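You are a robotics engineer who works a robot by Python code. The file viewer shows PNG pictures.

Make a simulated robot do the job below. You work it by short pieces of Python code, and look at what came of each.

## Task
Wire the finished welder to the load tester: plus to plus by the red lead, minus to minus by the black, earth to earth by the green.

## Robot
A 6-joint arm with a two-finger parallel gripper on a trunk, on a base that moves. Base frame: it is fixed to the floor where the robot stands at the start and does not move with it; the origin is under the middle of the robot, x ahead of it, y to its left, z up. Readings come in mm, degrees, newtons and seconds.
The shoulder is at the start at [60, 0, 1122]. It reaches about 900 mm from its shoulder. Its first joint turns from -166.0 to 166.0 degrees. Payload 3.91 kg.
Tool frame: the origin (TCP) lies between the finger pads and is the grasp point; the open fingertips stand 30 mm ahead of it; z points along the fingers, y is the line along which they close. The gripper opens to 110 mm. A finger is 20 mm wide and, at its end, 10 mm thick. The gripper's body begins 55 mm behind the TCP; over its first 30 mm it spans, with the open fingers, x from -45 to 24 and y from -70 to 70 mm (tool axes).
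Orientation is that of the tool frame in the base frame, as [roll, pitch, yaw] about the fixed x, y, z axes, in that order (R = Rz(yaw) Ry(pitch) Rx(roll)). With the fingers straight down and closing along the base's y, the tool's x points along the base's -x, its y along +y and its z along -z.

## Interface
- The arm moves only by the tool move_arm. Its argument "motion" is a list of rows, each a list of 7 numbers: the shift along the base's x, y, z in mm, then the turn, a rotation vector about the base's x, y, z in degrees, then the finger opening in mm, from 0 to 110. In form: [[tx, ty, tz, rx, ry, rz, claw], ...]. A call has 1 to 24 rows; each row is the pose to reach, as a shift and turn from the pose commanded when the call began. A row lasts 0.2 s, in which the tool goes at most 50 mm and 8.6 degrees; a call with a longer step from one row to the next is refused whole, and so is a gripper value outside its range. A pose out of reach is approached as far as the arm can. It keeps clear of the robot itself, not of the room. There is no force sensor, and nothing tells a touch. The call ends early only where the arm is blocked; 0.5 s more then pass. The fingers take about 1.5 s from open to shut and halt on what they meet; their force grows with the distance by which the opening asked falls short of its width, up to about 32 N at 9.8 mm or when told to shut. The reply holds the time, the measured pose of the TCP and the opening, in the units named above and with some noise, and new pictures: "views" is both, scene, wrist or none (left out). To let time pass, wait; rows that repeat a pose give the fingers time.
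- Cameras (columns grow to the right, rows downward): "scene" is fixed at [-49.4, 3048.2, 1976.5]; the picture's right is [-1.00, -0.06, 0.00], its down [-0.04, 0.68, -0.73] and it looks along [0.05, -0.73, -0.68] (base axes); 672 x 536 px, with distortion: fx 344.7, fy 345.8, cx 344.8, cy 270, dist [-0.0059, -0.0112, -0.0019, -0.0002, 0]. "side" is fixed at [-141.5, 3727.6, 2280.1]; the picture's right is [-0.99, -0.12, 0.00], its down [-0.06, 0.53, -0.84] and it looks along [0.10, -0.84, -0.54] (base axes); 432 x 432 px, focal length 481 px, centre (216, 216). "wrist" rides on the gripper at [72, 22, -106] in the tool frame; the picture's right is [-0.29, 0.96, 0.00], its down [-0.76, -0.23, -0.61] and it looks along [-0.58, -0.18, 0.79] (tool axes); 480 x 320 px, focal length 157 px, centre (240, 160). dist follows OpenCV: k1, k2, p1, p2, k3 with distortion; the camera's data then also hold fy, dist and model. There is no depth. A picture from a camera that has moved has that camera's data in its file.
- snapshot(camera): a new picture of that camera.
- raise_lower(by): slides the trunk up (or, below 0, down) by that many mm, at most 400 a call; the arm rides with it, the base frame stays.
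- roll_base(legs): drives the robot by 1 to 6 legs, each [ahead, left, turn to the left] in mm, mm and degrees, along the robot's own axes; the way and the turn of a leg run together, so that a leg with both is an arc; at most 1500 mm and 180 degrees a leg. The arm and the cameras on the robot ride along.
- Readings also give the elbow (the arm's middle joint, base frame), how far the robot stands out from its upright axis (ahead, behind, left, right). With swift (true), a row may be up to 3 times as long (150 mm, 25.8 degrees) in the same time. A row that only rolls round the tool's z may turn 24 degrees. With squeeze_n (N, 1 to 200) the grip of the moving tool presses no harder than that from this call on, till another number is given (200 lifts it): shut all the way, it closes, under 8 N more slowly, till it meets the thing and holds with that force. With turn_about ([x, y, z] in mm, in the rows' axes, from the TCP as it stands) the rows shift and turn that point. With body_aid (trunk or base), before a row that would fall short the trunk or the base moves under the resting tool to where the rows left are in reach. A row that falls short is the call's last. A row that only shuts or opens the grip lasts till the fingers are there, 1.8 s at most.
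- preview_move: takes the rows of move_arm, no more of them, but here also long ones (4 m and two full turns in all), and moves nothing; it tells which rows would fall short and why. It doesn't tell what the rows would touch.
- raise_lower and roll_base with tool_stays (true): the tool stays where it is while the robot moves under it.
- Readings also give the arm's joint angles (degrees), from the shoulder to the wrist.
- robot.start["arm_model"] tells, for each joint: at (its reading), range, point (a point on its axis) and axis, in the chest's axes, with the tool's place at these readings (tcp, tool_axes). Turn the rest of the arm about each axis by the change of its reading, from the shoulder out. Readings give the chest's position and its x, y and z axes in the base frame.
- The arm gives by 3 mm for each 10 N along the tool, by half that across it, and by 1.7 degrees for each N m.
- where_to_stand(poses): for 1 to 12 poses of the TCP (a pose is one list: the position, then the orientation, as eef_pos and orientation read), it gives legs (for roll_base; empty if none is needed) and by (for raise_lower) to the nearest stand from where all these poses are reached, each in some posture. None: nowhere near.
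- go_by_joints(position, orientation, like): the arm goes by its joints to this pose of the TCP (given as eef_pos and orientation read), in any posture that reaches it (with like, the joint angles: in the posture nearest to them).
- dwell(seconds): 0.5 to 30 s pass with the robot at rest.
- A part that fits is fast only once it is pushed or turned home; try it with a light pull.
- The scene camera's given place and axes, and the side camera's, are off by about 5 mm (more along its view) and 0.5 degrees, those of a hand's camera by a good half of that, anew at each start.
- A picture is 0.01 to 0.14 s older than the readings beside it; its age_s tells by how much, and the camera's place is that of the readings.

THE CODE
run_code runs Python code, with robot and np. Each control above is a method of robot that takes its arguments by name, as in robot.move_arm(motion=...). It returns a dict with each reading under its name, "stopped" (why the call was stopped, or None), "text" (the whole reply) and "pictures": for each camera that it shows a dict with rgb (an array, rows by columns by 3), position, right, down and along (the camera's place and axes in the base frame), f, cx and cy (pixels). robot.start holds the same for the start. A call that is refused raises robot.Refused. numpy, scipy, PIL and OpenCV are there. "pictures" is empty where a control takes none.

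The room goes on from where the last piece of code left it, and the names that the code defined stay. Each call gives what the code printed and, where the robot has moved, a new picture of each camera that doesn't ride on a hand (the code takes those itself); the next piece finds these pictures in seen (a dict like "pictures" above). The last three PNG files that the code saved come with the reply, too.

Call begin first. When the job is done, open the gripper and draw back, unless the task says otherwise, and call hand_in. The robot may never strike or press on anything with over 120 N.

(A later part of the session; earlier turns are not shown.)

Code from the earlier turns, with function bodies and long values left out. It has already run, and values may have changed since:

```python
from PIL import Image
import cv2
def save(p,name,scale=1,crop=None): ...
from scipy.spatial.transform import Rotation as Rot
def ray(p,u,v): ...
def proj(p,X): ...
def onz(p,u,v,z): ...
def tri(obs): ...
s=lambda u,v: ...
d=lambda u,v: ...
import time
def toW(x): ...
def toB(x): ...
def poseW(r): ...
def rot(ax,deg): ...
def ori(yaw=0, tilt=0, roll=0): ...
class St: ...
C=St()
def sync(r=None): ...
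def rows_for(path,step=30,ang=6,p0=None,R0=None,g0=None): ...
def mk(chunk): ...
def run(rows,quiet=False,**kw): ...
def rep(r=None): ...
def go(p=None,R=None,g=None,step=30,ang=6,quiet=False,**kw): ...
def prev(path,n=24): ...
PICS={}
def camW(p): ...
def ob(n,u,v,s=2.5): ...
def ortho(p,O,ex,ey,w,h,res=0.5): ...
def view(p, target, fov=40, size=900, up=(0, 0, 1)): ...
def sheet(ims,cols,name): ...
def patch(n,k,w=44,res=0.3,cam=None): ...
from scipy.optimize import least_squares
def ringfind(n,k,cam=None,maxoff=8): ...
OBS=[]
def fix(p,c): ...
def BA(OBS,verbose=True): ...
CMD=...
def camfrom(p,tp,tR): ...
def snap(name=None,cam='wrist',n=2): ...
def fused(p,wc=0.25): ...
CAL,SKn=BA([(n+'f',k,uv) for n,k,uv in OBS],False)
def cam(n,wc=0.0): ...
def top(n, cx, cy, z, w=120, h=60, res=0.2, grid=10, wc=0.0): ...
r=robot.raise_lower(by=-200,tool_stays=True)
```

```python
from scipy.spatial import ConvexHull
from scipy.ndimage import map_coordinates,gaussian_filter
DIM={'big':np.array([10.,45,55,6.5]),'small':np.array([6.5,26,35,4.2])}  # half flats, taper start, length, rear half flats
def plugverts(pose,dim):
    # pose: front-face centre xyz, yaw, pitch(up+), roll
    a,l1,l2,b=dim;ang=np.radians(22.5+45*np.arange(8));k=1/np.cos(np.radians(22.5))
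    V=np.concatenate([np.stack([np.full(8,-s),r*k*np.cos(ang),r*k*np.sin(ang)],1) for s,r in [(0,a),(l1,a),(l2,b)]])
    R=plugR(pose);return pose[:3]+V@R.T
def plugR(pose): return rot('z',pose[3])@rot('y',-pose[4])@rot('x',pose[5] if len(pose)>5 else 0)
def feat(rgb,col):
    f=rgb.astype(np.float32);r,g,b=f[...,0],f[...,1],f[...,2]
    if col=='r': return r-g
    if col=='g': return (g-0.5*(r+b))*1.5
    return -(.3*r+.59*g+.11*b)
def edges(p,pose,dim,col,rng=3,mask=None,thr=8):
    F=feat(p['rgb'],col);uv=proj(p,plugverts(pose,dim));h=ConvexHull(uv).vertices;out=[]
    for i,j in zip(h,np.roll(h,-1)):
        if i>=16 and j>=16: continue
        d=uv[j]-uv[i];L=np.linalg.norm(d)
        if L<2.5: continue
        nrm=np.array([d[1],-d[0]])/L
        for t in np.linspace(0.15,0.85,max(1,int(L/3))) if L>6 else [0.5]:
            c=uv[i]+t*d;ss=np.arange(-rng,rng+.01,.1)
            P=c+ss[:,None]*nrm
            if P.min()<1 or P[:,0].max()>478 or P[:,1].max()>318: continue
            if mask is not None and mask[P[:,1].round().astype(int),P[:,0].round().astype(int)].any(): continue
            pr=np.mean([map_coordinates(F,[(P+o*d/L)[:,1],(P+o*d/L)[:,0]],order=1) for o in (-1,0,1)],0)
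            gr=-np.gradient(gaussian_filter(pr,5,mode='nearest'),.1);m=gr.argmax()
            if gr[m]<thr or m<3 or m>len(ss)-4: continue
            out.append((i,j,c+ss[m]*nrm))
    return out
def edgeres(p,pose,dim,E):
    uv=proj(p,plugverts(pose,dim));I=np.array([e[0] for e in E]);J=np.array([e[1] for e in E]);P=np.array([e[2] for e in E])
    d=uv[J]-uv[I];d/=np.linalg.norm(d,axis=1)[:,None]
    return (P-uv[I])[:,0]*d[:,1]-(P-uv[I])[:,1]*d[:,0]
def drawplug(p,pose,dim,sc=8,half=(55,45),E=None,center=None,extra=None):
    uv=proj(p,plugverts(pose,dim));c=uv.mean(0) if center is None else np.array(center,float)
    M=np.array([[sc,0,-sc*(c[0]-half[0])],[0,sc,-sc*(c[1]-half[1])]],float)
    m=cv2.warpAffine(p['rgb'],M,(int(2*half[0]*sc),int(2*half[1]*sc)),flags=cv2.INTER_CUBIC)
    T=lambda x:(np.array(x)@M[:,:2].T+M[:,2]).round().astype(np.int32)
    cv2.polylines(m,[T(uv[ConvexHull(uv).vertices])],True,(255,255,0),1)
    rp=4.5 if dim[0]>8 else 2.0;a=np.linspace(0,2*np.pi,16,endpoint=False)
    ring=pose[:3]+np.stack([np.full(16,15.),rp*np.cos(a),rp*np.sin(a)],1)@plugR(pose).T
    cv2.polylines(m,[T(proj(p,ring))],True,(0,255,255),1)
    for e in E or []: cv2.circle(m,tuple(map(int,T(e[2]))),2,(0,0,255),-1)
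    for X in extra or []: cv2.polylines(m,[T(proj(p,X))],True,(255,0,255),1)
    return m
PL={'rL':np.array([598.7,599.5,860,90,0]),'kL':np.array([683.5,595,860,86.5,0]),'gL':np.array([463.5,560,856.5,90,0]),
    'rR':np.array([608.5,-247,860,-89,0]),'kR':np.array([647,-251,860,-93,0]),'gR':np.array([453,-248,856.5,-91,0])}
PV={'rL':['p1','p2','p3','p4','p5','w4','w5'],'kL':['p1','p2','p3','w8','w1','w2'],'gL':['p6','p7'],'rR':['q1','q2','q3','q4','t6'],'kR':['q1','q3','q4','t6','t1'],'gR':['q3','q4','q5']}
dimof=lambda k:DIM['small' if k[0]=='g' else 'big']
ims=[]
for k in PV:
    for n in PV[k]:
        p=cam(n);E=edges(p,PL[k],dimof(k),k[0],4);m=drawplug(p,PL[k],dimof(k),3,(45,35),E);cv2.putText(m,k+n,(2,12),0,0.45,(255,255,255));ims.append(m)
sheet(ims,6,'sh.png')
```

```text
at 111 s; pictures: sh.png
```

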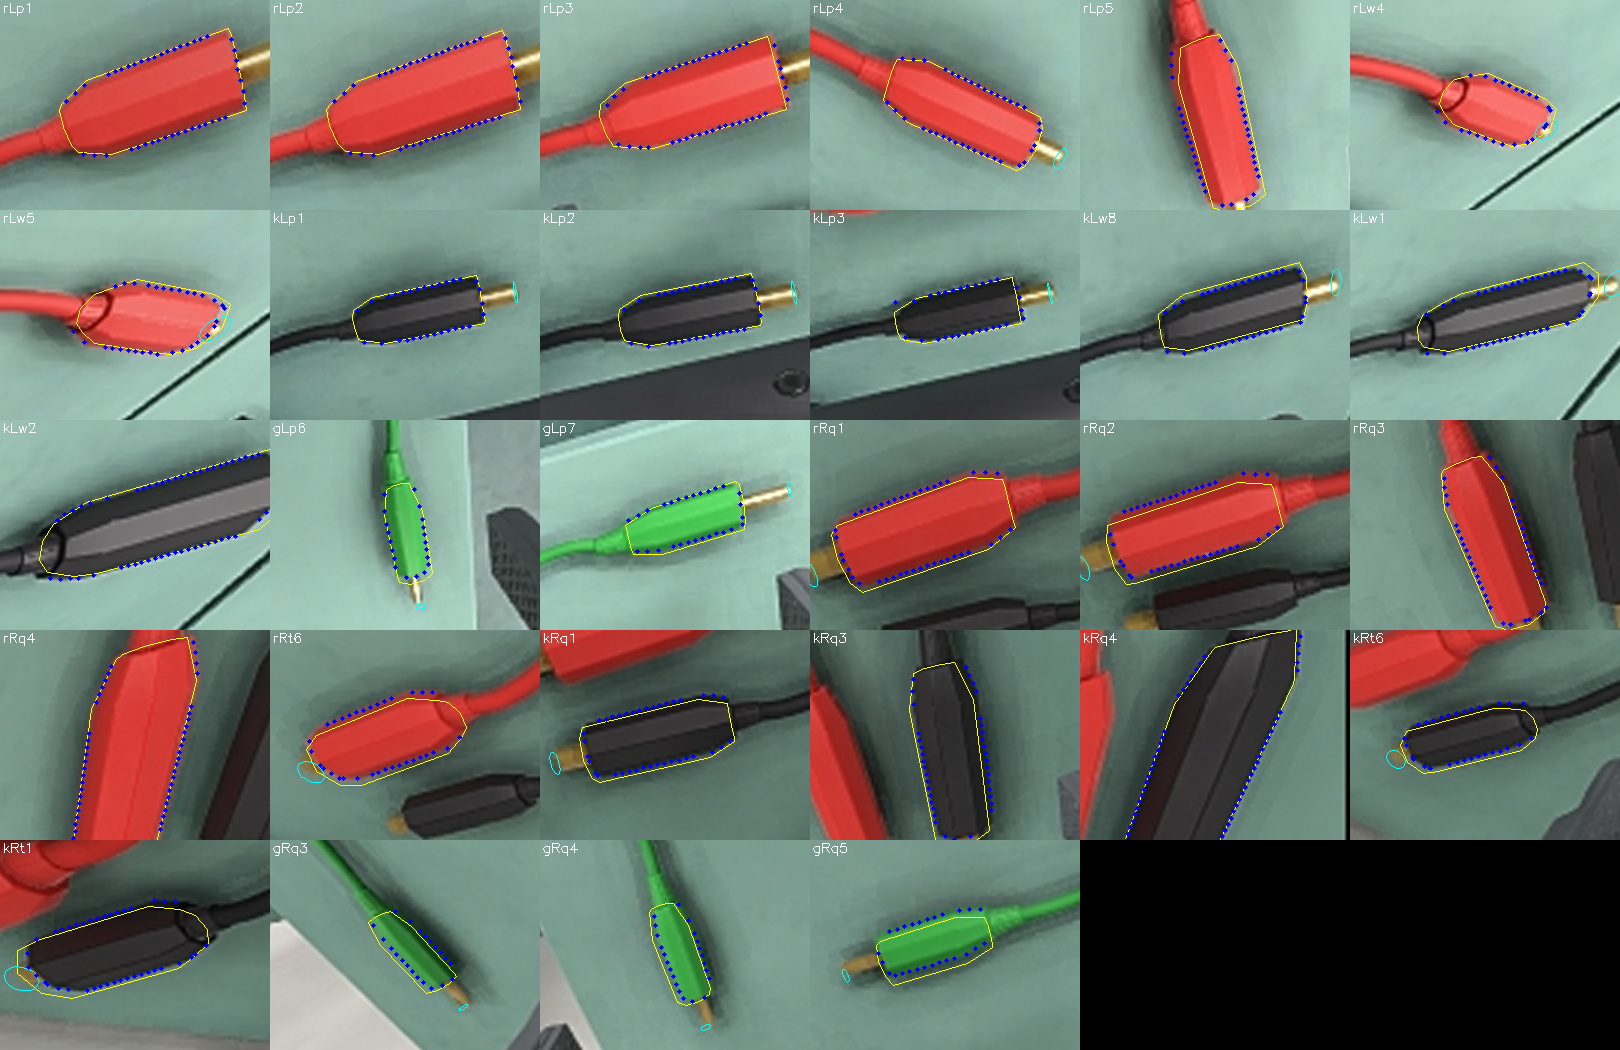

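```python
WC={n:0.25 for n in CMD}
def pert(p,d):
    # d: small TCP shift and turn about the TCP
    return camfrom(p,p['fp']+d[:3],Rot.from_rotvec(np.radians(d[3:])).as_matrix()@p['fR'])
def bigBA(OBS,PV,PL,SK,CAL,iters=2,fitdim=True):
    vs=sorted({o[0] for o in OBS}|{n for k in PV for n in PV[k]});ks=sorted({o[1] for o in OBS});ps=sorted(PV)
    base={n:fused(PICS[n],WC.get(n,0.0)) for n in vs}
    x0=np.r_[CAL,DIM['big'],DIM['small'],np.concatenate([SK[k] for k in ks]),np.concatenate([PL[k][:5] for k in ps]),np.zeros(6*len(vs))]
    d0=x0[8:16].copy()
    def un(x):
        o=16;sk={k:x[o+3*i:o+3*i+3] for i,k in enumerate(ks)};o+=3*len(ks)
        pl={k:x[o+5*i:o+5*i+5] for i,k in enumerate(ps)};o+=5*len(ps)
        dv=x[o:].reshape(-1,6)
        return x[:8],{'big':x[8:12],'small':x[12:16]},sk,pl,dv,{n:fix(pert(base[n],dv[i]),x[:8]) for i,n in enumerate(vs)}
    for it in range(iters):
        c,dm,sk,pl,dv,cs=un(x0);dd=lambda dm,k:dm['small' if k[0]=='g' else 'big']
        EE={(k,n):edges(cs[n],pl[k],dd(dm,k),k[0],4 if it==0 else 2) for k in ps for n in PV[k]}
        def f(x):
            c,dm,sk,pl,dv,cs=un(x)
            out=[(proj(cs[n],sk[k])-uv)/0.2 for n,k,uv in OBS]
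            out+=[edgeres(cs[n],pl[k],dd(dm,k),E)/0.6 for (k,n),E in EE.items() if E]
            out+=[c[:3]/3,c[3:6]/0.4,[c[6]/0.1,c[7]/0.4],(x[8:16]-d0)/2,[pl[k][4]/0.3 for k in ps],(dv/[.5,.5,.5,.1,.1,.1]).ravel()]
            return np.concatenate(out)
        s=least_squares(f,x0,loss='soft_l1',f_scale=1.5,max_nfev=25);x0=s.x
    sd=np.sqrt(np.diag(np.linalg.inv(s.jac.T@s.jac)))
    c,dm,sk,pl,dv,cs=un(x0)
    print('cam',c,'sd',sd[:8]);print(dm)
    for k in ks:print(k,sk[k])
    for k in ps:print(k,pl[k])
    print('view sd',dv.std(0),'ring rms',s.fun[:2*len(OBS)].std()*0.2)
    return c,dm,sk,pl,dict(zip(vs,dv)),cs
t=time.time()
CAL2,DIM2,SK2,PL2,DV,CS=bigBA(OBS,PV,PL,SKn,CAL);print(time.time()-t)
for n in DV:print(n,DV[n])
```

```text
cam [ 0.94  2.81  1.06  0.06  0.11 -0.02  0.01 -0.51] sd [0.47 0.68 0.54 0.16 0.09 0.07 0.1  0.32]
{'big': array([10.05, 44.82, 55.13,  6.93]), 'small': array([ 6.1 , 25.77, 35.01,  4.26])}
tblk [710.91   4.82 905.65]
tgrn [711.28 104.3  905.67]
tred [710.73 -94.9  905.51]
wblk [724.48 362.24 900.33]
wgrn [727.64 398.16 958.2 ]
wred [730.6  433.88 900.22]
gL [464.84 559.02 856.76  89.16   0.  ]
gR [ 453.   -248.6   856.78  -90.48   -0.03]
kL [686.65 594.65 859.92  87.44  -0.01]
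kR [ 647.88 -250.72  859.92  -92.59   -0.01]
rL [600.39 598.96 860.24  90.55  -0.04]
rR [ 608.22 -247.07  860.33  -89.44   -0.05]
view sd [0.29 0.38 0.24 0.02 0.02 0.02] ring rms 0.05756882710625632
59.65129637718201
p1 [ 0.28  0.45  0.06  0.02 -0.02 -0.  ]
p2 [ 0.18  0.32 -0.23  0.01 -0.01  0.01]
p3 [-0.16 -0.56  0.25 -0.01 -0.02 -0.  ]
p4 [ 0.07 -0.03  0.28 -0.   -0.    0.  ]
p5 [-0.5   0.21 -0.17  0.01  0.01 -0.01]
p6 [ 0.07 -0.14 -0.12 -0.01 -0.01  0.  ]
p7 [-0.07  0.14  0.12  0.01  0.01 -0.  ]
q1 [-0.39  0.11  0.43 -0.   -0.01  0.01]
q2 [ 0.39 -0.91  0.33 -0.02 -0.01  0.  ]
q3 [-0.04  0.07 -0.38 -0.   -0.02 -0.  ]
q4 [-0.26  0.59 -0.12  0.01  0.05  0.04]
q5 [ 0.61  0.01  0.04 -0.   -0.02  0.01]
t1 [-0.45  0.08  0.26  0.08 -0.01 -0.04]
t2 [-0.01  0.32 -0.33  0.01  0.01  0.01]
t3 [ 0.38  0.42  0.35  0.01 -0.02  0.04]
t4 [ 0.17  0.06 -0.14  0.04  0.    0.02]
t5 [-0.19 -0.24  0.14 -0.01 -0.   -0.02]
t6 [ 0.55  0.16  0.23  0.   -0.02  0.01]
t7 [-0.12 -0.16 -0.51 -0.05  0.03  0.01]
t8 [-0.53 -1.24 -0.36 -0.04  0.04 -0.06]
w1 [-0.13 -0.34 -0.04  0.    0.01 -0.03]
w2 [ 0.37 -0.02  0.2  -0.04 -0.03 -0.01]
w3 [ 0.2  -0.14  0.05 -0.01 -0.01 -0.01]
w4 [-0.18 -0.07 -0.28 -0.    0.03  0.  ]
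w5 [-0.1   0.08 -0.09  0.02  0.02 -0.  ]
w6 [-0.03  0.1  -0.04 -0.    0.01  0.  ]
w7 [-0.09 -0.13  0.07 -0.01  0.   -0.  ]
w8 [ 0.05  0.1  -0.05 -0.01 -0.    0.04]
at 111 s; pictures: none, as the robot has not moved
```

```python
CAL=CAL2;SK=SK2;PL=PL2;DIM=DIM2;YAW={'t':-0.15,'w':-4.9}
go([500,-150,1020],ori(0,10))
go([560,250,1120],ori(0,30));snap('k1')
go([620,330,1090],ori(15,40));snap('k2')
go([620,480,1090],ori(-15,40));snap('k3')
sheet([cv2.resize(PICS[n]['rgb'],None,fx=2,fy=2,interpolation=cv2.INTER_CUBIC) for n in ['k2','k3']],1,'sh.png')
for n in ['o1','o2','o3']: PICS[n].update(cp=PICS[n]['tp'],cR=PICS[n]['tR'])
sheet([top(n,620,180,850,1200,520,1.0,50) for n in ['o1','o2']],1,'map.png')
```

```text
t 112.7 p [ 498.85 -148.54 1018.  ] err [-1.15  1.46 -2.  ] rerr [ 0.  -0.2  0.1] g 110.1 J [46.0, 29.2, 0.0, 61.7, 7.4, 81.9, -46.5]
t 116.6 p [ 560.49  248.99 1119.  ] err [ 0.49 -1.01 -1.  ] rerr [ 0.09 -0.1   0.25] g 110.1 J [-8.0, 4.6, 0.0, 79.2, -4.3, 66.3, 8.6]
t 119.0 p [ 620.24  329.94 1089.6 ] err [ 0.24 -0.06 -0.4 ] rerr [ 0.27 -0.13 -0.01] g 110.1 J [-14.0, 11.7, 0.0, 80.2, 1.0, 47.9, -1.2]
t 121.5 p [ 620.17  481.15 1088.7 ] err [ 0.17  1.15 -1.3 ] rerr [-0.3  -0.23 -0.29] g 110.1 J [-40.3, 28.4, 0.0, 58.7, -34.4, 71.1, 60.6]
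at 122 s; pictures: scene, side, sh.png, map.png
```

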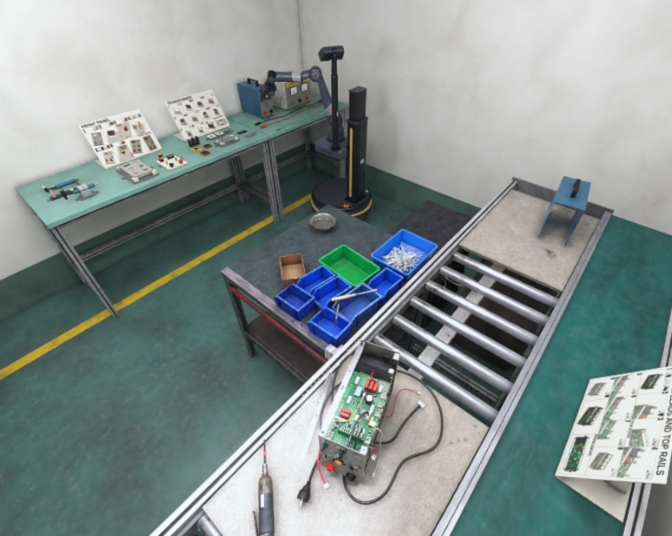

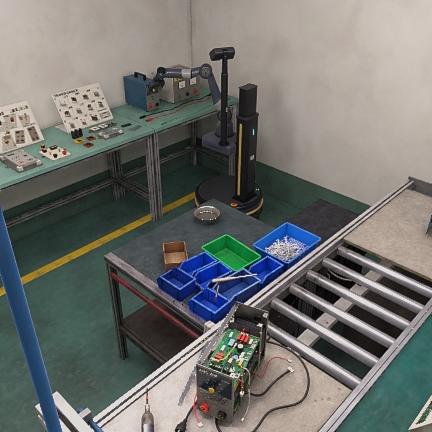

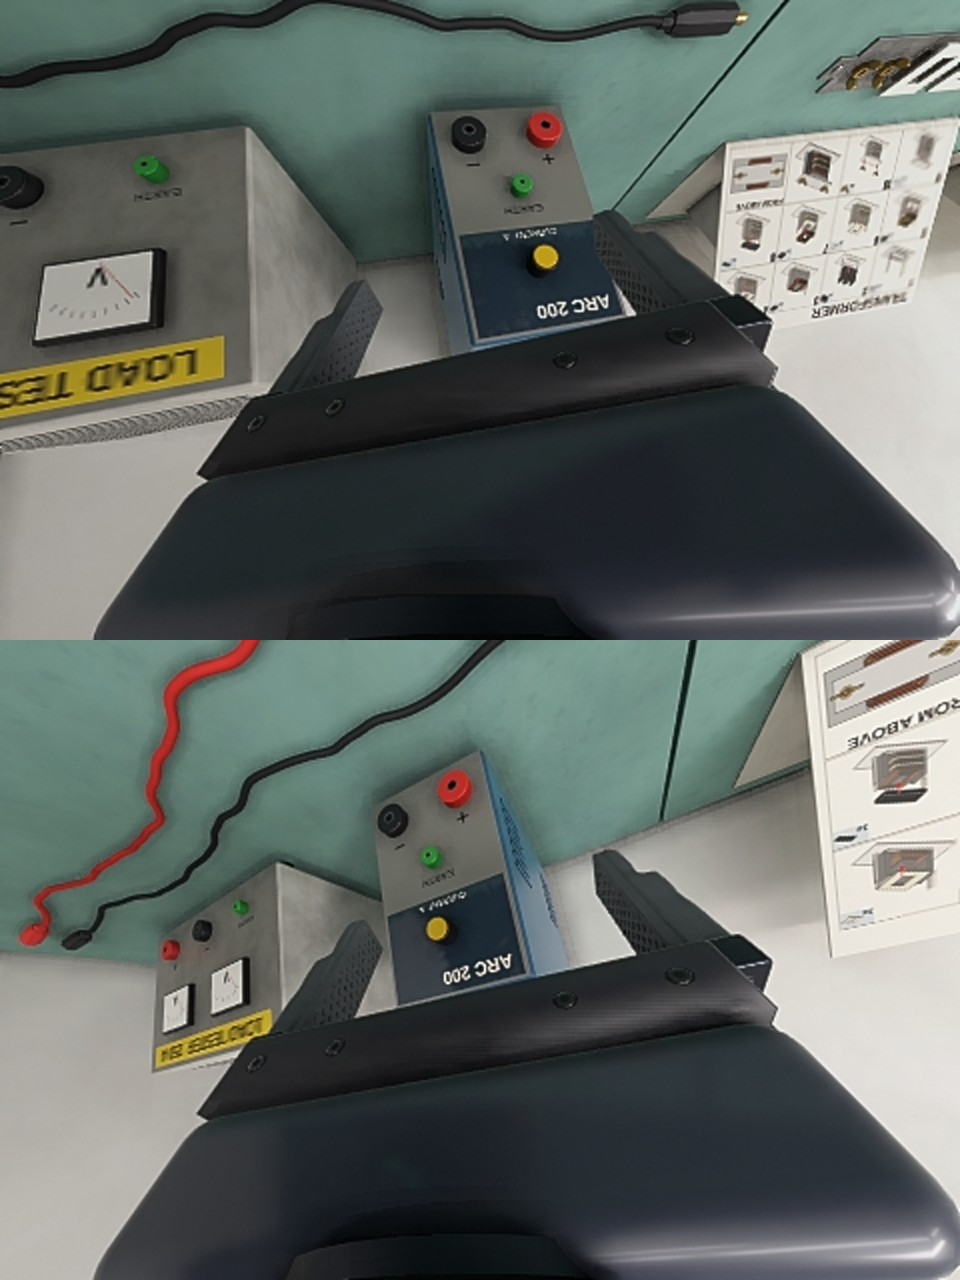

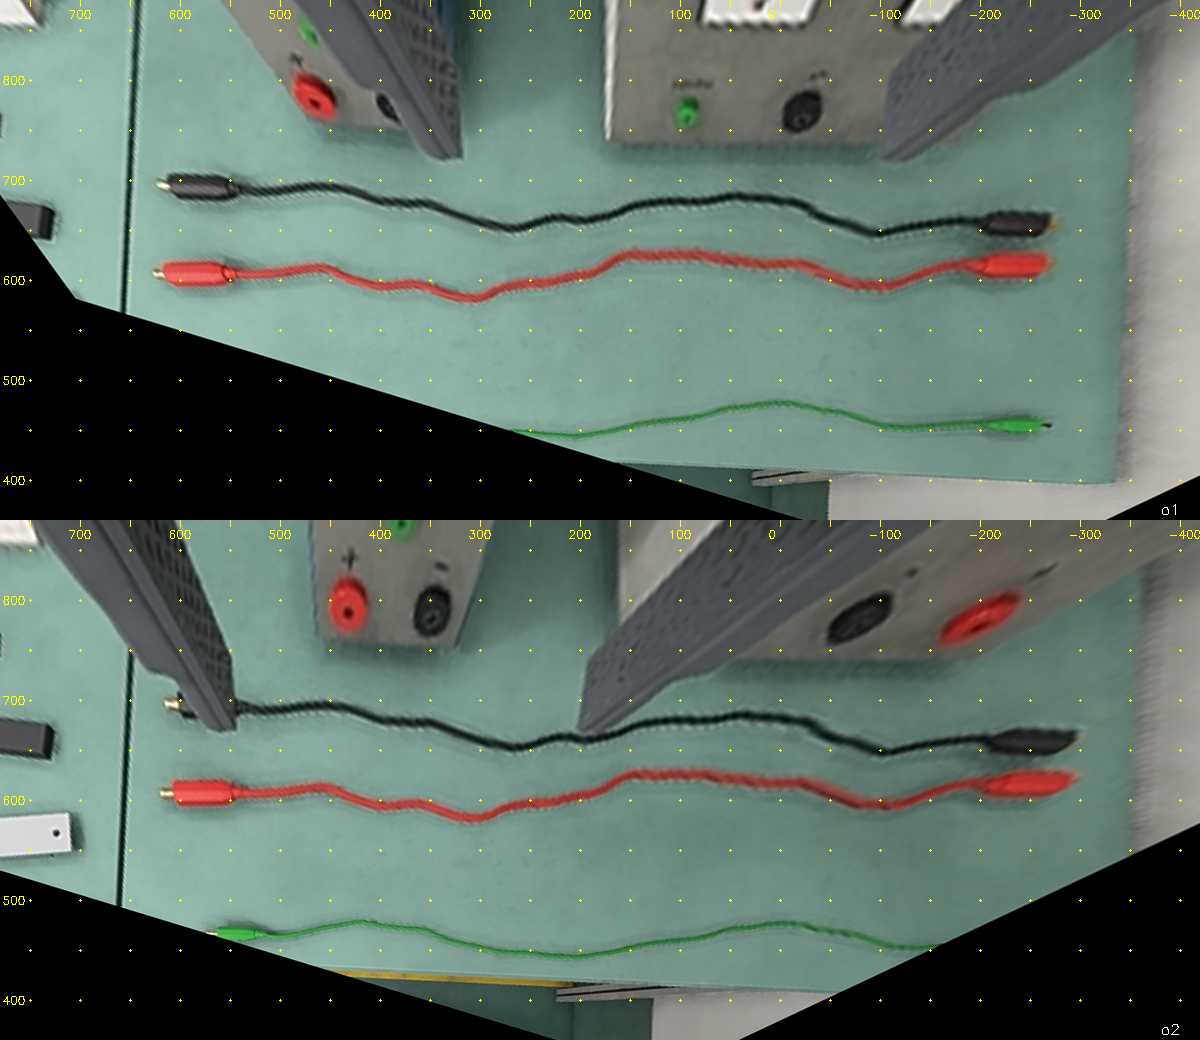

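```python
def o2(n,u,v,dy=0): return (cam(n),u/2-0.25,(v-dy)/2-0.25)
for k,a,b in [('knob',(545,259),(436,929)),('wTL',(622,315),(537,977)),('wBL',(558,106),(481,752)),('wBR',(429,112),(373,803)),('wTR',(470,348),(399,1006)),('tBL',(248,127),(278,862)),('meterTL',(150,323),(242,1007)),('meterBL',(153,250),(241,958)),('wred',(545,125),(452,785))]:
    print(k,*tri([o2('k2',*a),o2('k3',*b,640)]))
```

```text
knob [ 721.05  398.17 1033.94] [array([-0.1, -0.8]), array([0.3, 0.7])]
wTL [ 755.53  463.55 1086.29] [array([0.3, 1.2]), array([-0.4, -1.3])]
wBL [750.7  461.76 862.75] [array([-0. ,  0.5]), array([-0.2, -0.5])]
wBR [740.2  331.68 857.78] [array([-0.1, -1.1]), array([0.5, 0.8])]
wTR [ 743.49  328.43 1086.83] [array([-0.3, -1.9]), array([0.3, 1.5])]
tBL [728.84 172.91 864.08] [array([-0.1, -0.3]), array([0.2, 0.2])]
meterTL [ 712.43  117.02 1039.11] [array([0.4, 1.2]), array([-0.3, -0.6])]
meterBL [715.25 112.54 978.94] [array([-0.3, -0.7]), array([0.3, 0.4])]
wred [731.19 433.92 900.58] [array([ 0. , -0.3]), array([0.1, 0.2])]
at 122 s; pictures: none, as the robot has not moved
```

```python
def settle(p,R,n=1,quiet=True):
    p=np.array(p,float)
    for i in range(n):
        r=robot.dwell(seconds=0.5);mp,mR=poseW(r)
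        e=p-mp;er=Rot.from_matrix(R@mR.T).as_rotvec()
        assert np.linalg.norm(e)<8,e
        go(C.p+e,Rot.from_rotvec(er*0.7).as_matrix()@C.R,quiet=True)
    mp,mR=poseW(C.last)
    if not quiet: print('settled err',mp-p,np.degrees(Rot.from_matrix(mR@R.T).as_rotvec()))
def grasp_pose(pose,tilt,back,clear=2.0):
    d=plugR([0,0,0,pose[3],0])[:,0];c=pose[:3]-back*d;R=ori(pose[3],tilt);t=np.radians(tilt)
    z=850+clear+30*np.cos(t)+10*np.sin(abs(t))
    return c-R[:,2]*(z-c[2])/np.cos(t),R
def fitplug(views,pose,k,free=(0,1,3),prior=None,mask=None,rngs=(5,3,2),thr=8):
    pose=np.array(pose,float);free=list(free);dim=dimof(k);p0=pose.copy()
    for rng in rngs:
        EE=[edges(p,pose,dim,k[0],rng,mask,thr) for p in views]
        def f(x):
            q=pose.copy();q[free]=x
            return np.concatenate([edgeres(p,q,dim,E)/0.4 for p,E in zip(views,EE) if E]+[(x-p0[free])/(np.array(prior) if prior is not None else 20)])
        s=least_squares(f,pose[free],loss='soft_l1');pose[free]=s.x
    print(k,'fit',pose,'n',[len(E) for E in EE],'rms',(s.fun[:-len(free)]*0.4).std().round(2))
    return pose,EE
P,R=grasp_pose(PL['kL'],10,25)
prev([([620,560,1000],ori(60,10),44),(P+[0,0,35],R,44),(P,R,44)])
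go([620,560,1000],ori(60,10),44)
go(P+[0,0,35],R,step=15);settle(P+[0,0,35],R,quiet=False)
snap('h');pz,EE=fitplug([cam('h')],PL['kL'],'kL')
Image.fromarray(drawplug(cam('h'),pz,DIM['big'],5,(110,80),EE[0])).save('v.png')
```

```text
every row is in reach
t 126.0 p [621.04 560.87 998.9 ] err [ 1.04  0.87 -1.1 ] rerr [ 0.05  0.09 -0.18] g 43.7 J [-34.2, 46.2, 0.0, 38.1, 4.5, 86.7, -25.6]
t 127.8 p [684.59 565.37 916.6 ] err [-0.76 -0.19 -1.68] rerr [-0.09  0.3   0.12] g 43.7 J [-30.2, 63.1, 0.0, 21.2, 8.5, 90.5, -56.9]
settled err [0.96 0.84 0.52] [ 0.09 -0.2   0.13]
kL fit [686.44 595.47 859.92  87.51  -0.01] n [36] rms 0.09
at 130 s; pictures: scene, side, v.png
```

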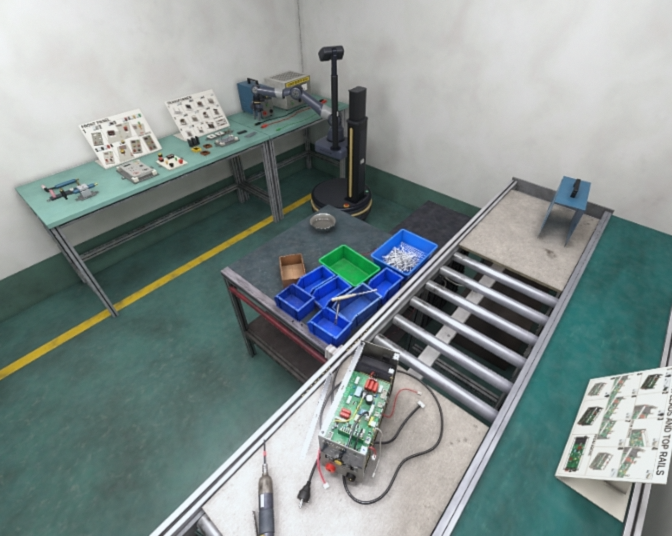

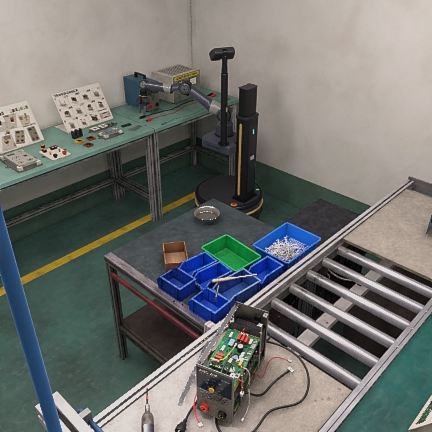

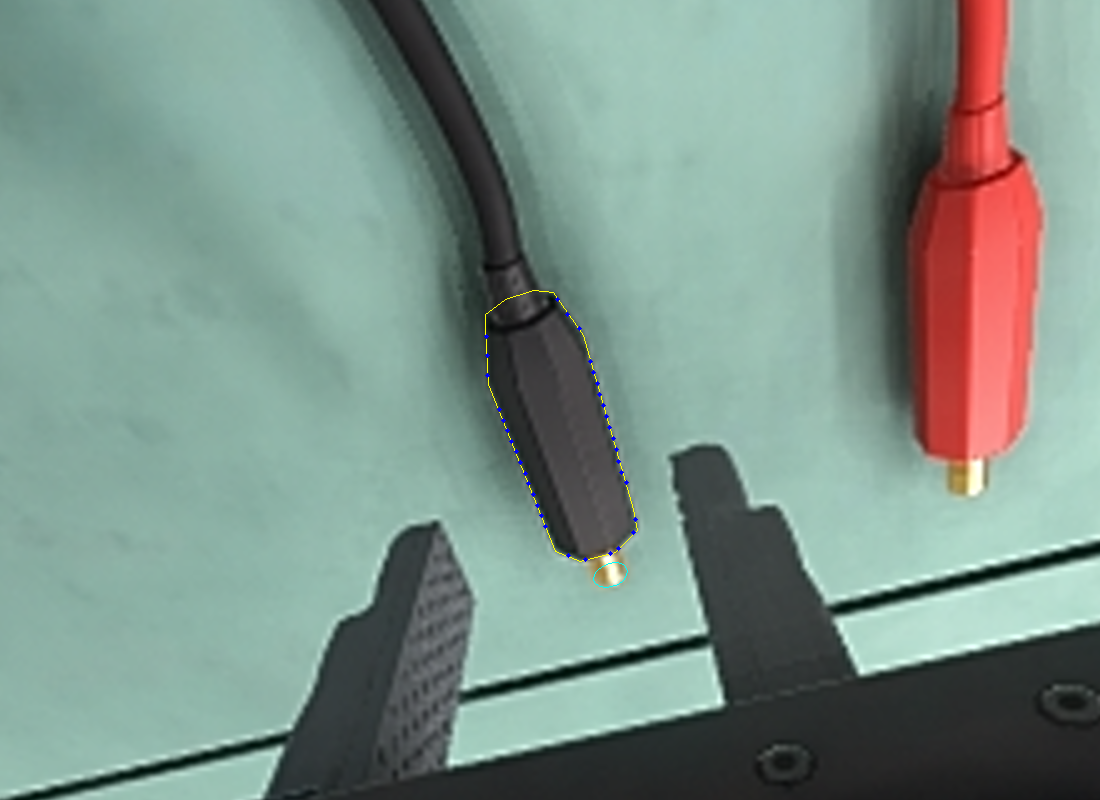

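```python
def grip(g,**kw):
    C.g=g
    r=run([(C.p,C.R,g)]*2,quiet=True,**kw);r=robot.dwell(seconds=0.5);C.last=r;rep()
go(C.p+[-0.5,0,-35],step=8)
snap('a0');print(PICS['a0']['tp']-P)
grip(0)
snap('a1')
go(C.p+[0,0,40],step=8)
snap('a2')
def crop(n,sc=4,box=(150,40,330,200)):
    a=PICS[n]['rgb'][box[1]:box[3],box[0]:box[2]];return cv2.resize(a,None,fx=sc,fy=sc,interpolation=cv2.INTER_CUBIC)
sheet([crop(n) for n in ['a0','a1','a2']],3,'v.png')
```

```text
t 131.2 p [685.74 566.52 883.  ] err [ 0.03  0.93 -1.86] rerr [-0.04 -0.06  0.2 ] g 43.7 J [-30.2, 63.1, 0.0, 26.8, 8.5, 84.4, -57.7]
[0.24 0.84 0.12]
t 133.6 p [686.02 566.46 883.4 ] err [ 0.31  0.87 -1.46] rerr [-0.14  0.05  0.21] g 19.2 J [-30.2, 63.3, 0.0, 26.4, 8.5, 84.8, -57.6]
t 136.1 p [686.72 565.25 923.7 ] err [ 1.01 -0.34 -1.16] rerr [-0.14  0.05  0.21] g 19.2 J [-30.2, 62.9, 0.0, 20.2, 8.5, 91.2, -56.7]
at 137 s; pictures: scene, side
```

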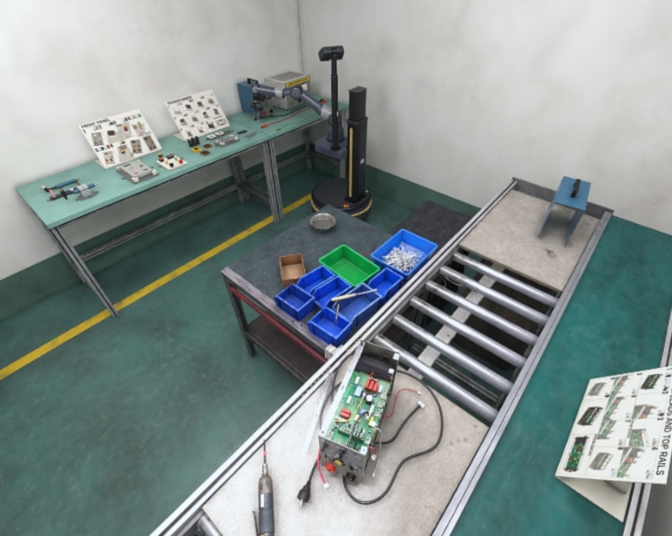

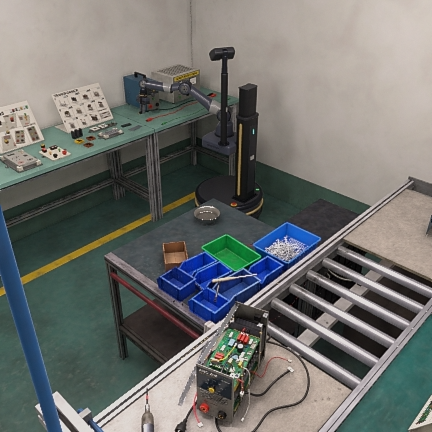

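```python
sheet([crop(n,4,(180,50,310,180)) for n in ['a0','a1','a2']],3,'v.png')
```

```text
at 137 s; pictures: v.png
```

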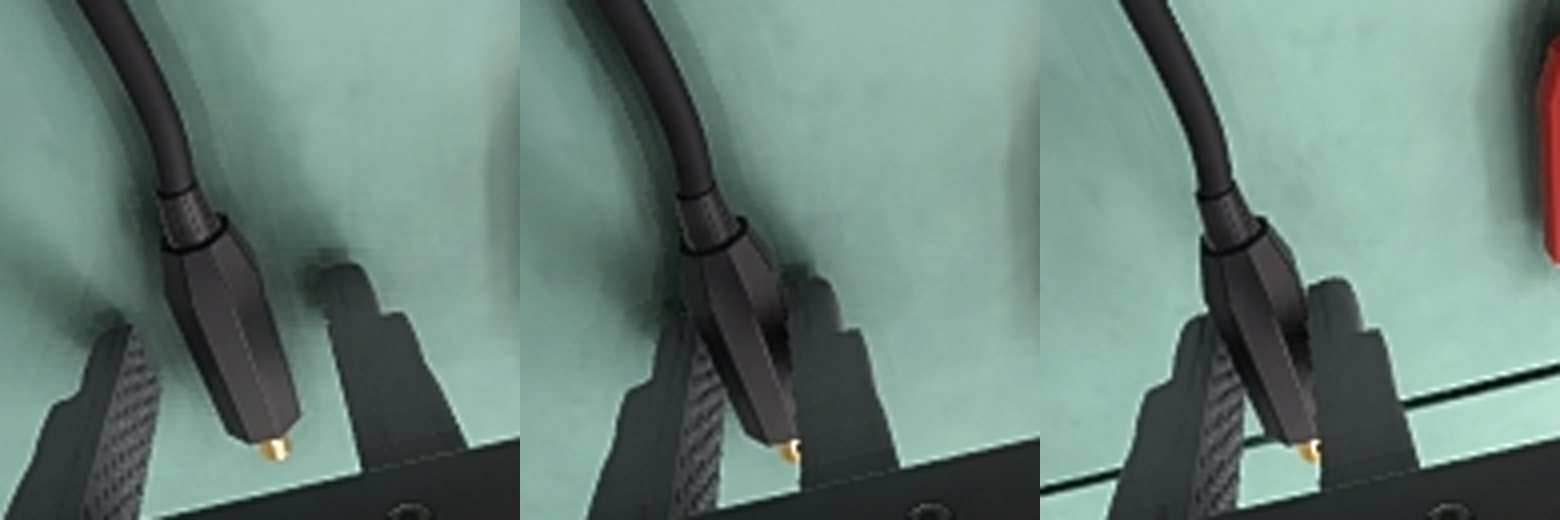

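```python
run(rows_for([([660,540,960],ori(80,10),0),([570,420,980],ori(45,10),0),([530,280,970],ori(0,10),0)],15,4))
a=snap('a3');save(a,'w.png',2.5)
def sc(name='s.png'):
    p=robot.snapshot(camera='side')['pictures']['side'];save(p,name,8,(115,55,245,140))
sc()
```

```text
t 143.5 p [529.5 280.8 968. ] err [-0.5  0.8 -2. ] rerr [-0.1  -0.1   0.18] g 19.0 J [-11.9, 14.1, 0.0, 90.4, -2.3, 65.5, 12.5]
at 144 s; pictures: scene, side, w.png, s.png
```

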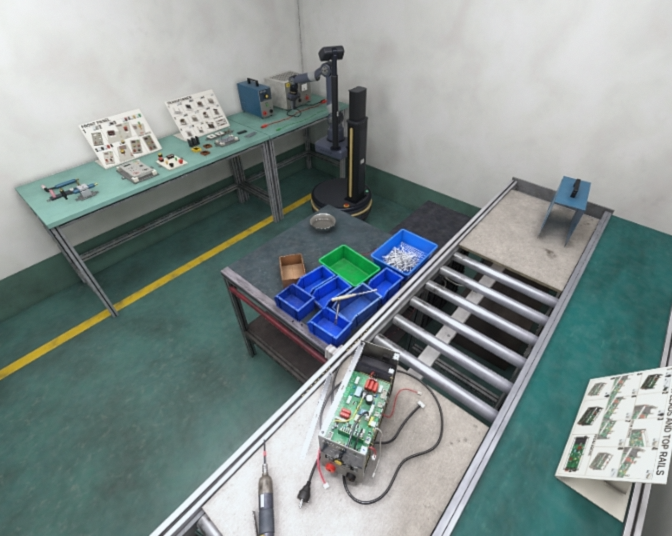

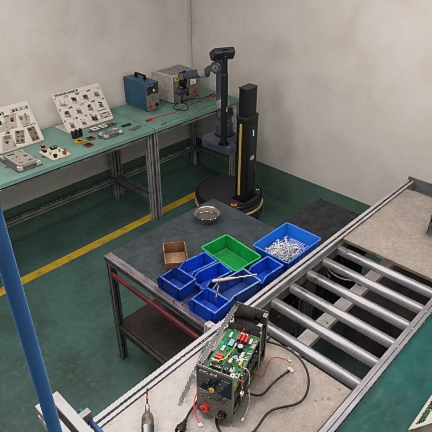

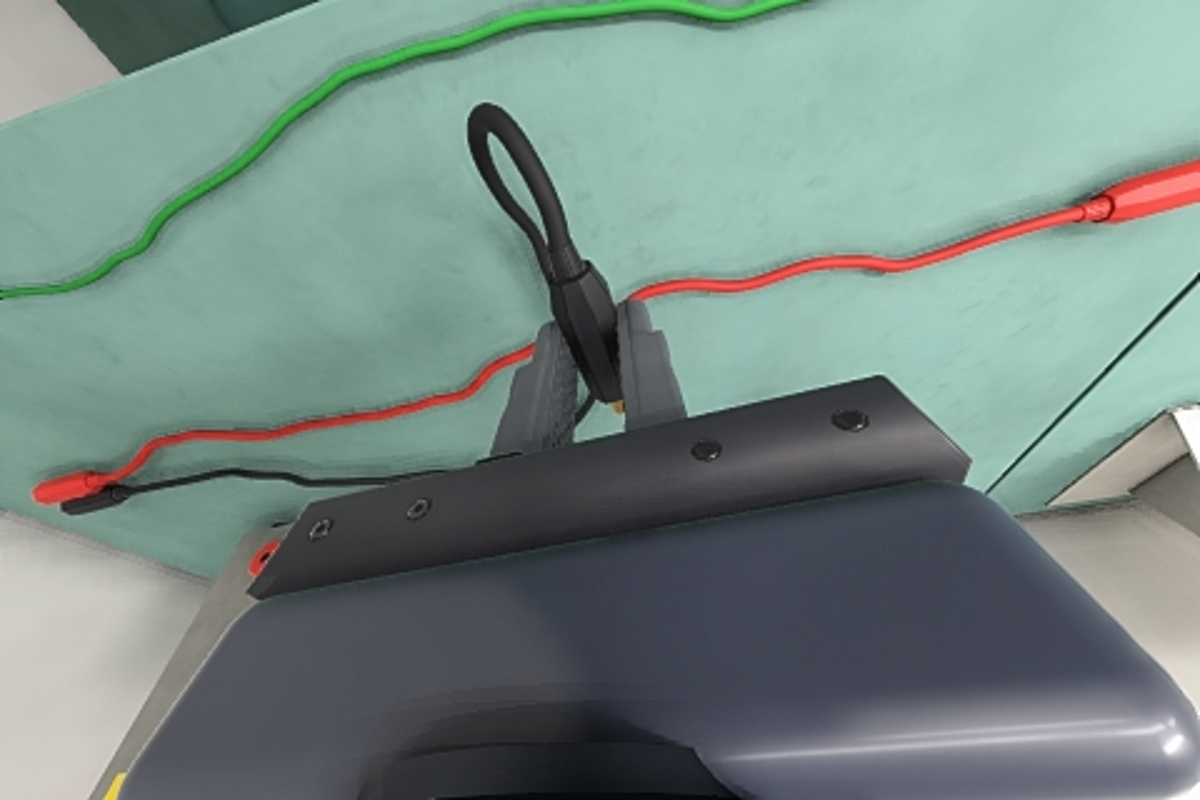

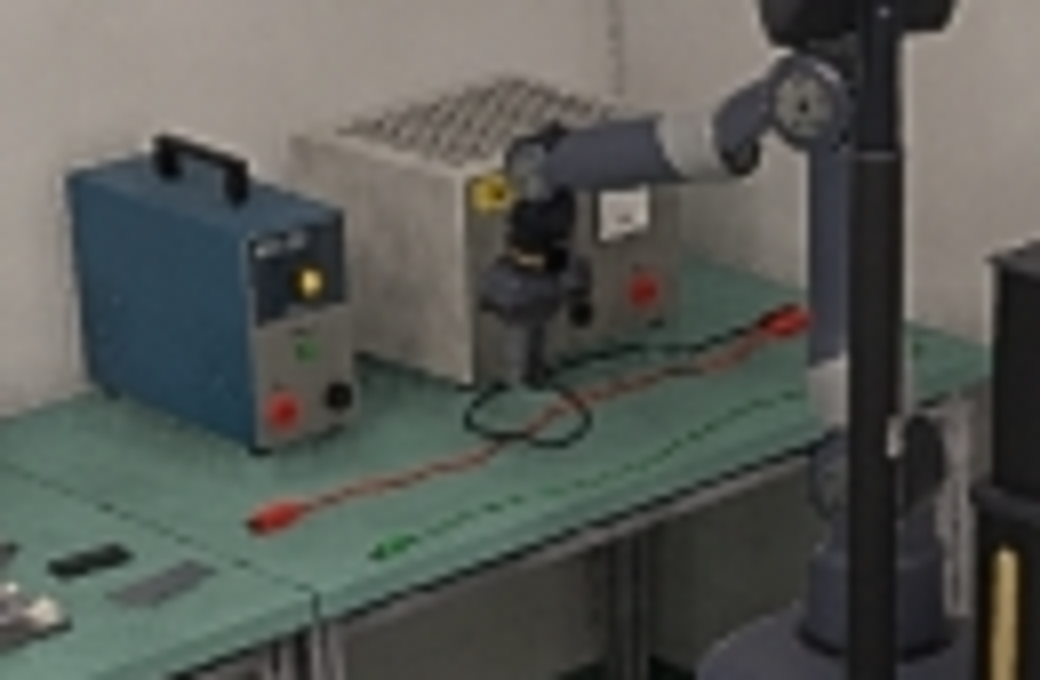

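```python
run(rows_for([([540,350,930],ori(10,10),0),([600,350,905],ori(15,10),0),([668,325,895],ori(20,10),0)],12,4))
a=snap('a4');save(a,'w.png',2.5);sc()
```

```text
t 148.9 p [668.16 324.87 894.4 ] err [ 0.16 -0.13 -0.6 ] rerr [-0.31 -0.01 -0.05] g 19.0 J [-12.2, 39.6, 0.0, 67.4, 1.2, 62.9, -8.1]
at 150 s; pictures: scene, side, w.png, s.png
```

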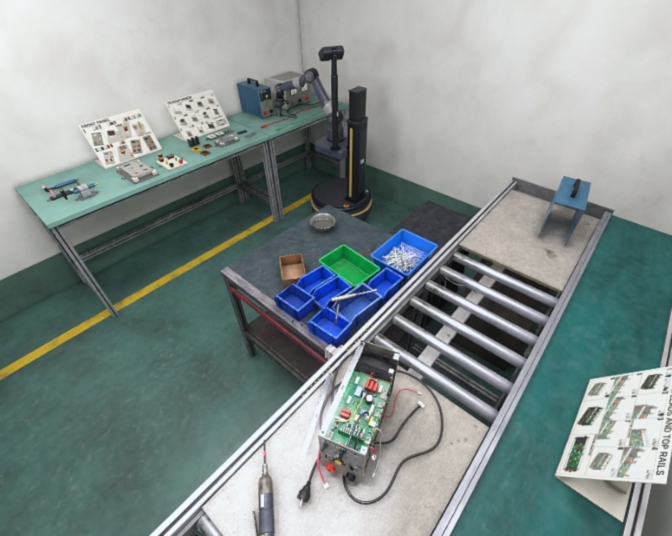

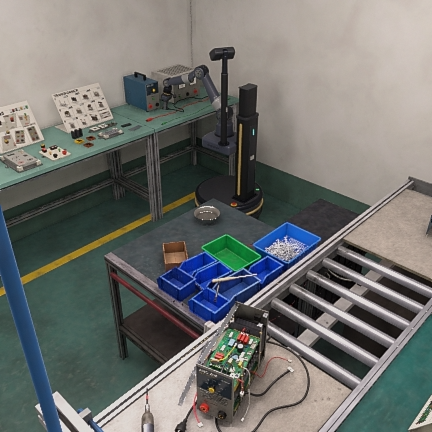

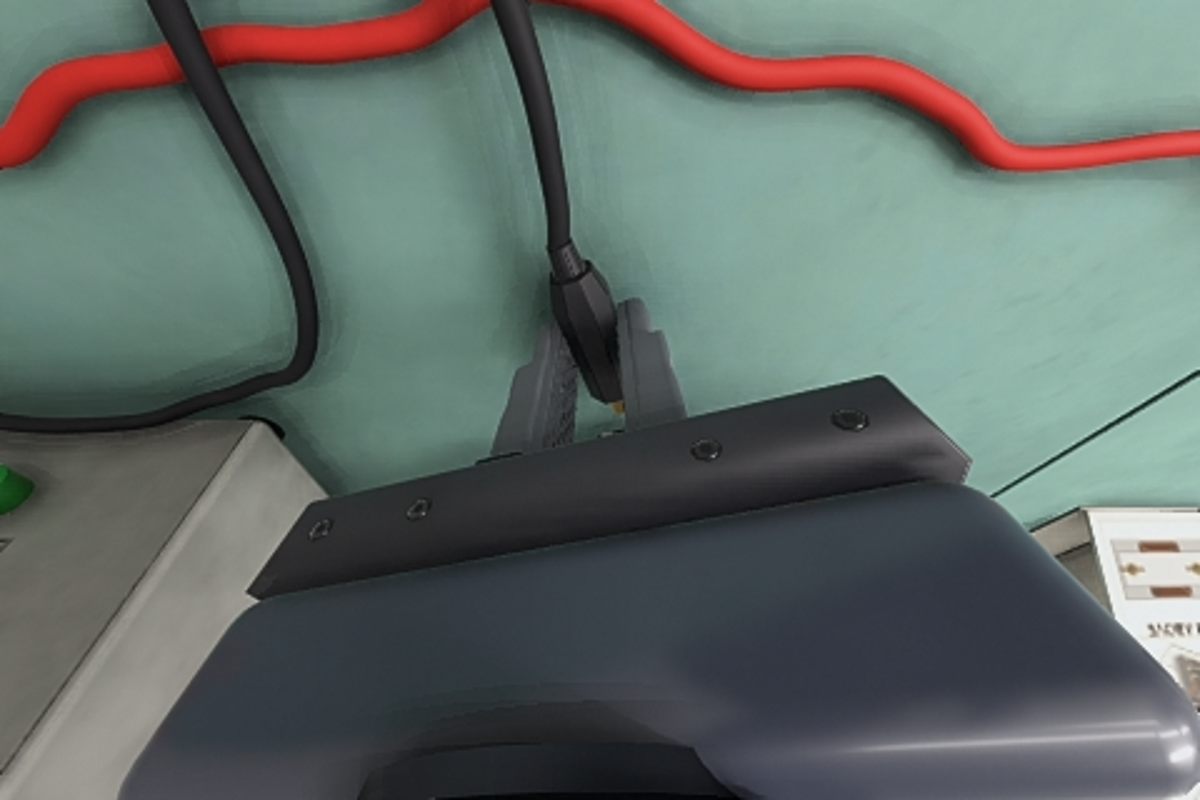

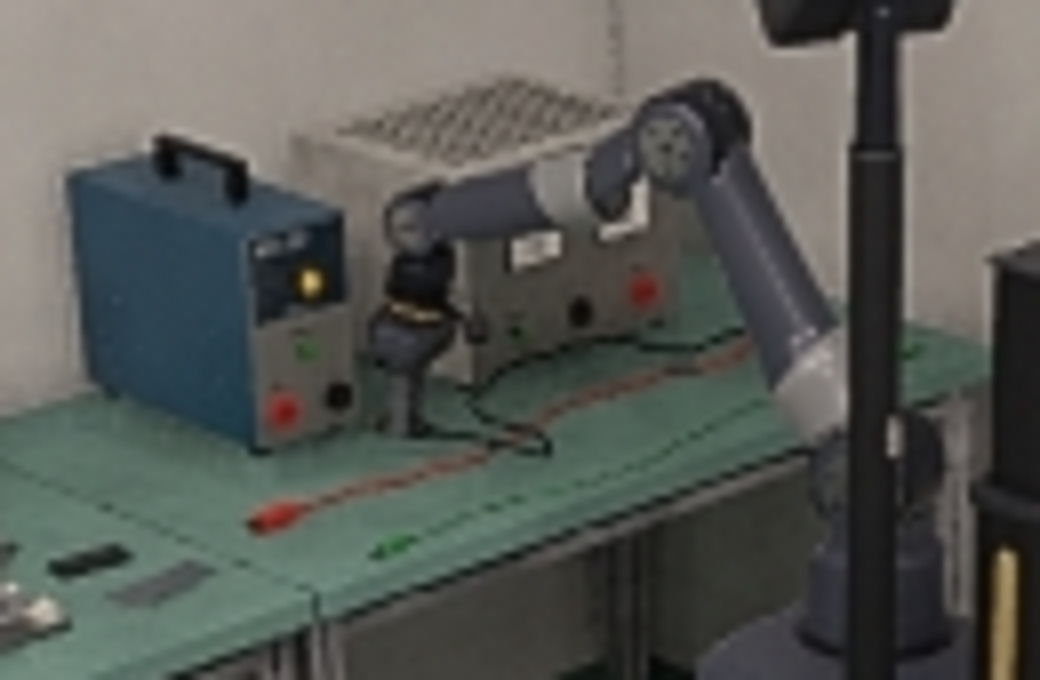

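```python
go(C.p+[0,0,-11.0],step=4)
grip(24);grip(40)
go(C.p+[-5,0,40],step=10);snap('b0')
pz=np.array([696,335,860,20,0.]);pz,EE=fitplug([cam('b0')],pz,'kL');PL['kL']=pz
im1=drawplug(cam('b0'),pz,DIM['big'],4,(90,80),EE[0])
P,R=grasp_pose(PL['kR'],10,25)
path=[([600,250,1000],ori(0,10),40),([580,-100,1000],ori(-45,10),30),(P+[-20,0,80],R,30),(P+[0,0,35],R,30)]
prev(path);run(rows_for(path,25,6));settle(P+[0,0,35],R,quiet=False)
snap('h');pz,EE=fitplug([cam('h')],PL['kR'],'kR')
sheet([im1,drawplug(cam('h'),pz,DIM['big'],4,(90,80),EE[0])],2,'v.png')
```

```text
t 150.7 p [667.94 325.21 883.4 ] err [-0.06  0.21 -0.6 ] rerr [-0.28 -0.1  -0.05] g 19.0 J [-12.3, 40.2, 0.0, 68.4, 1.2, 61.3, -8.1]
t 151.8 p [667.28 325.12 883.4 ] err [-0.72  0.12 -0.6 ] rerr [ 0.24  0.19 -0.05] g 25.4 J [-12.1, 40.4, 0.0, 68.2, 1.7, 61.6, -8.3]
t 153.3 p [667.11 325.37 883.1 ] err [-0.89  0.37 -0.9 ] rerr [ 0.4   0.04 -0.13] g 39.9 J [-12.0, 40.2, 0.0, 68.3, 1.9, 61.4, -8.6]
t 154.9 p [662.23 325.09 922.8 ] err [-0.77  0.09 -1.2 ] rerr [ 0.4   0.04 -0.13] g 39.8 J [-12.1, 37.2, 0.0, 66.1, 1.8, 66.6, -8.3]
kL fit [707.84 356.81 860.    46.08   0.  ] n [7] rms 0.59
every row is in reach
t 163.5 p [ 648.63 -221.81  915.8 ] err [-0.57 -0.18 -2.48] rerr [-0.2   0.11 -0.02] g 29.8 J [36.4, 64.5, 0.0, 18.5, -8.4, 91.3, 55.8]
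settled err [-0.79  0.51  0.22] [-0.2   0.11 -0.02]
kR fit [ 641.92 -245.51  859.92  -54.13   -0.01] n [7] rms 0.84
at 165 s; pictures: scene, side, v.png
```

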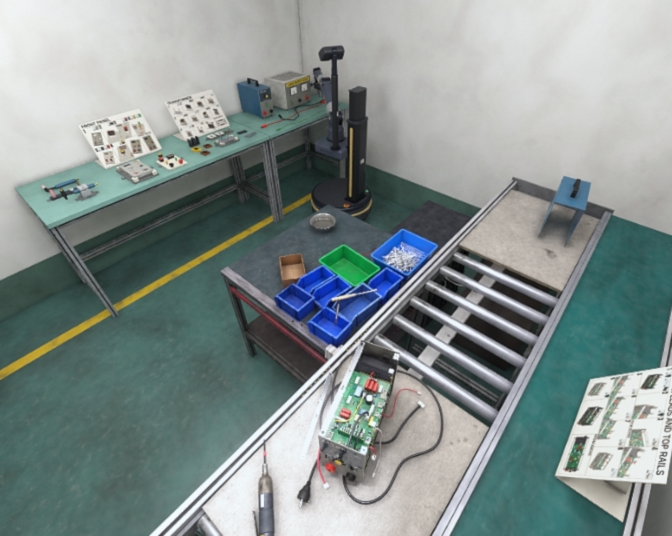

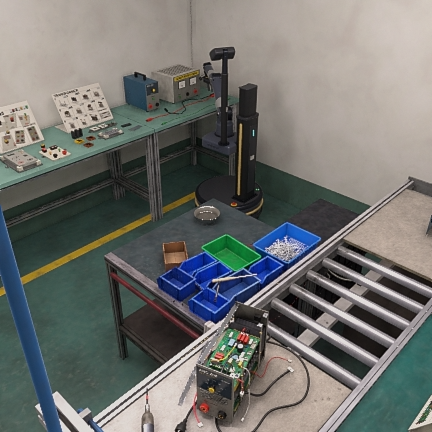

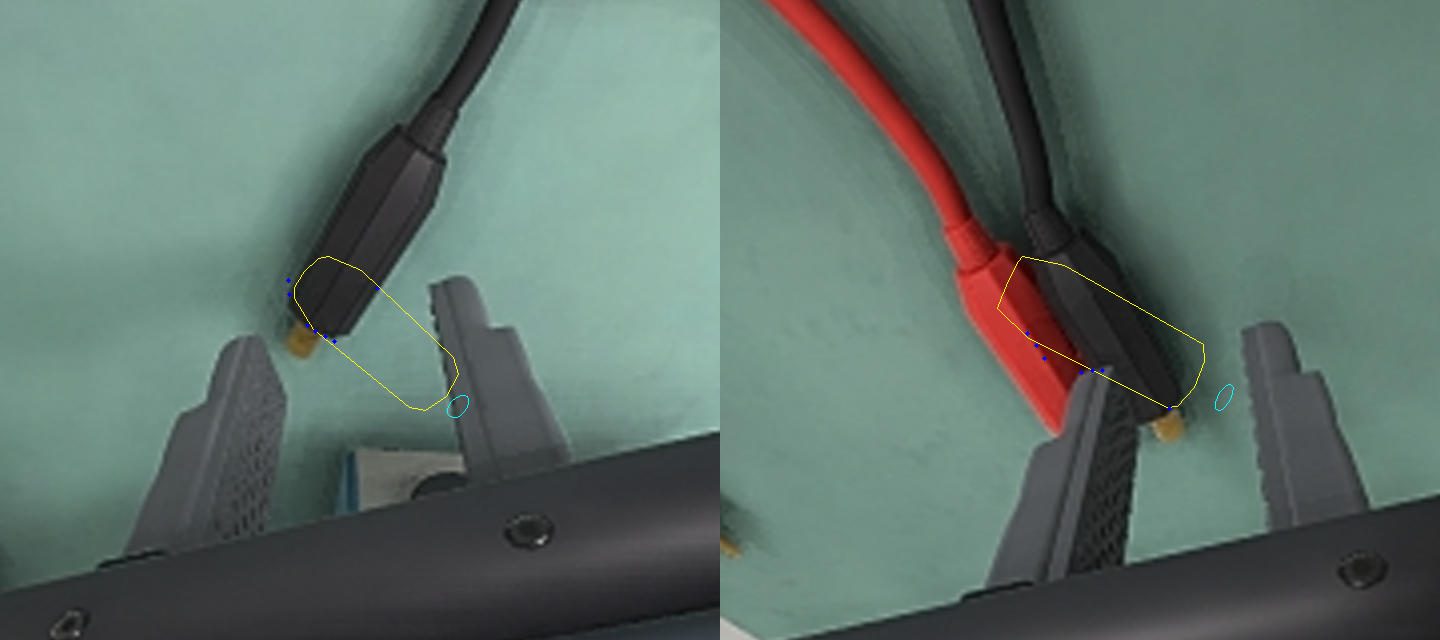

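```python
go(C.p+[-20,0,15],g=110,step=10);snap('c0')
go([640,-205,930],ori(0,5),step=15);snap('c1')
go([600,-50,1100],ori(0,10));snap('c2')
go([600,300,1100],ori(0,10));snap('c3')
sheet([top(n,620,-220,860,140,80,0.25) for n in ['c0','c1']],2,'v.png')
sheet([top(n,600,170,853,1000,400,0.8,50) for n in ['c2','c3']],1,'map.png')
```

```text
t 166.5 p [ 629.38 -221.17  933.  ] err [-0.5   0.09 -2.36] rerr [-0.13  0.27  0.04] g 104.0 J [37.4, 60.0, 0.0, 24.2, -8.3, 90.1, 54.7]
t 171.0 p [ 640.41 -205.16  928.5 ] err [ 0.41 -0.16 -1.5 ] rerr [-0.1   0.   -0.11] g 110.1 J [39.3, 61.4, 0.0, 22.0, 3.1, 92.7, -38.8]
t 174.2 p [ 600.02  -50.14 1097.6 ] err [ 0.02 -0.14 -2.4 ] rerr [ 0.1  -0.1  -0.08] g 110.1 J [29.9, 33.1, 0.0, 42.3, 5.1, 95.8, -28.7]
t 178.8 p [ 600.04  300.87 1098.2 ] err [ 0.04  0.87 -1.8 ] rerr [ 0.1  -0.1  -0.08] g 110.1 J [-12.4, 23.0, 0.0, 56.8, -2.1, 90.4, 12.4]
at 180 s; pictures: scene, side, v.png, map.png
```

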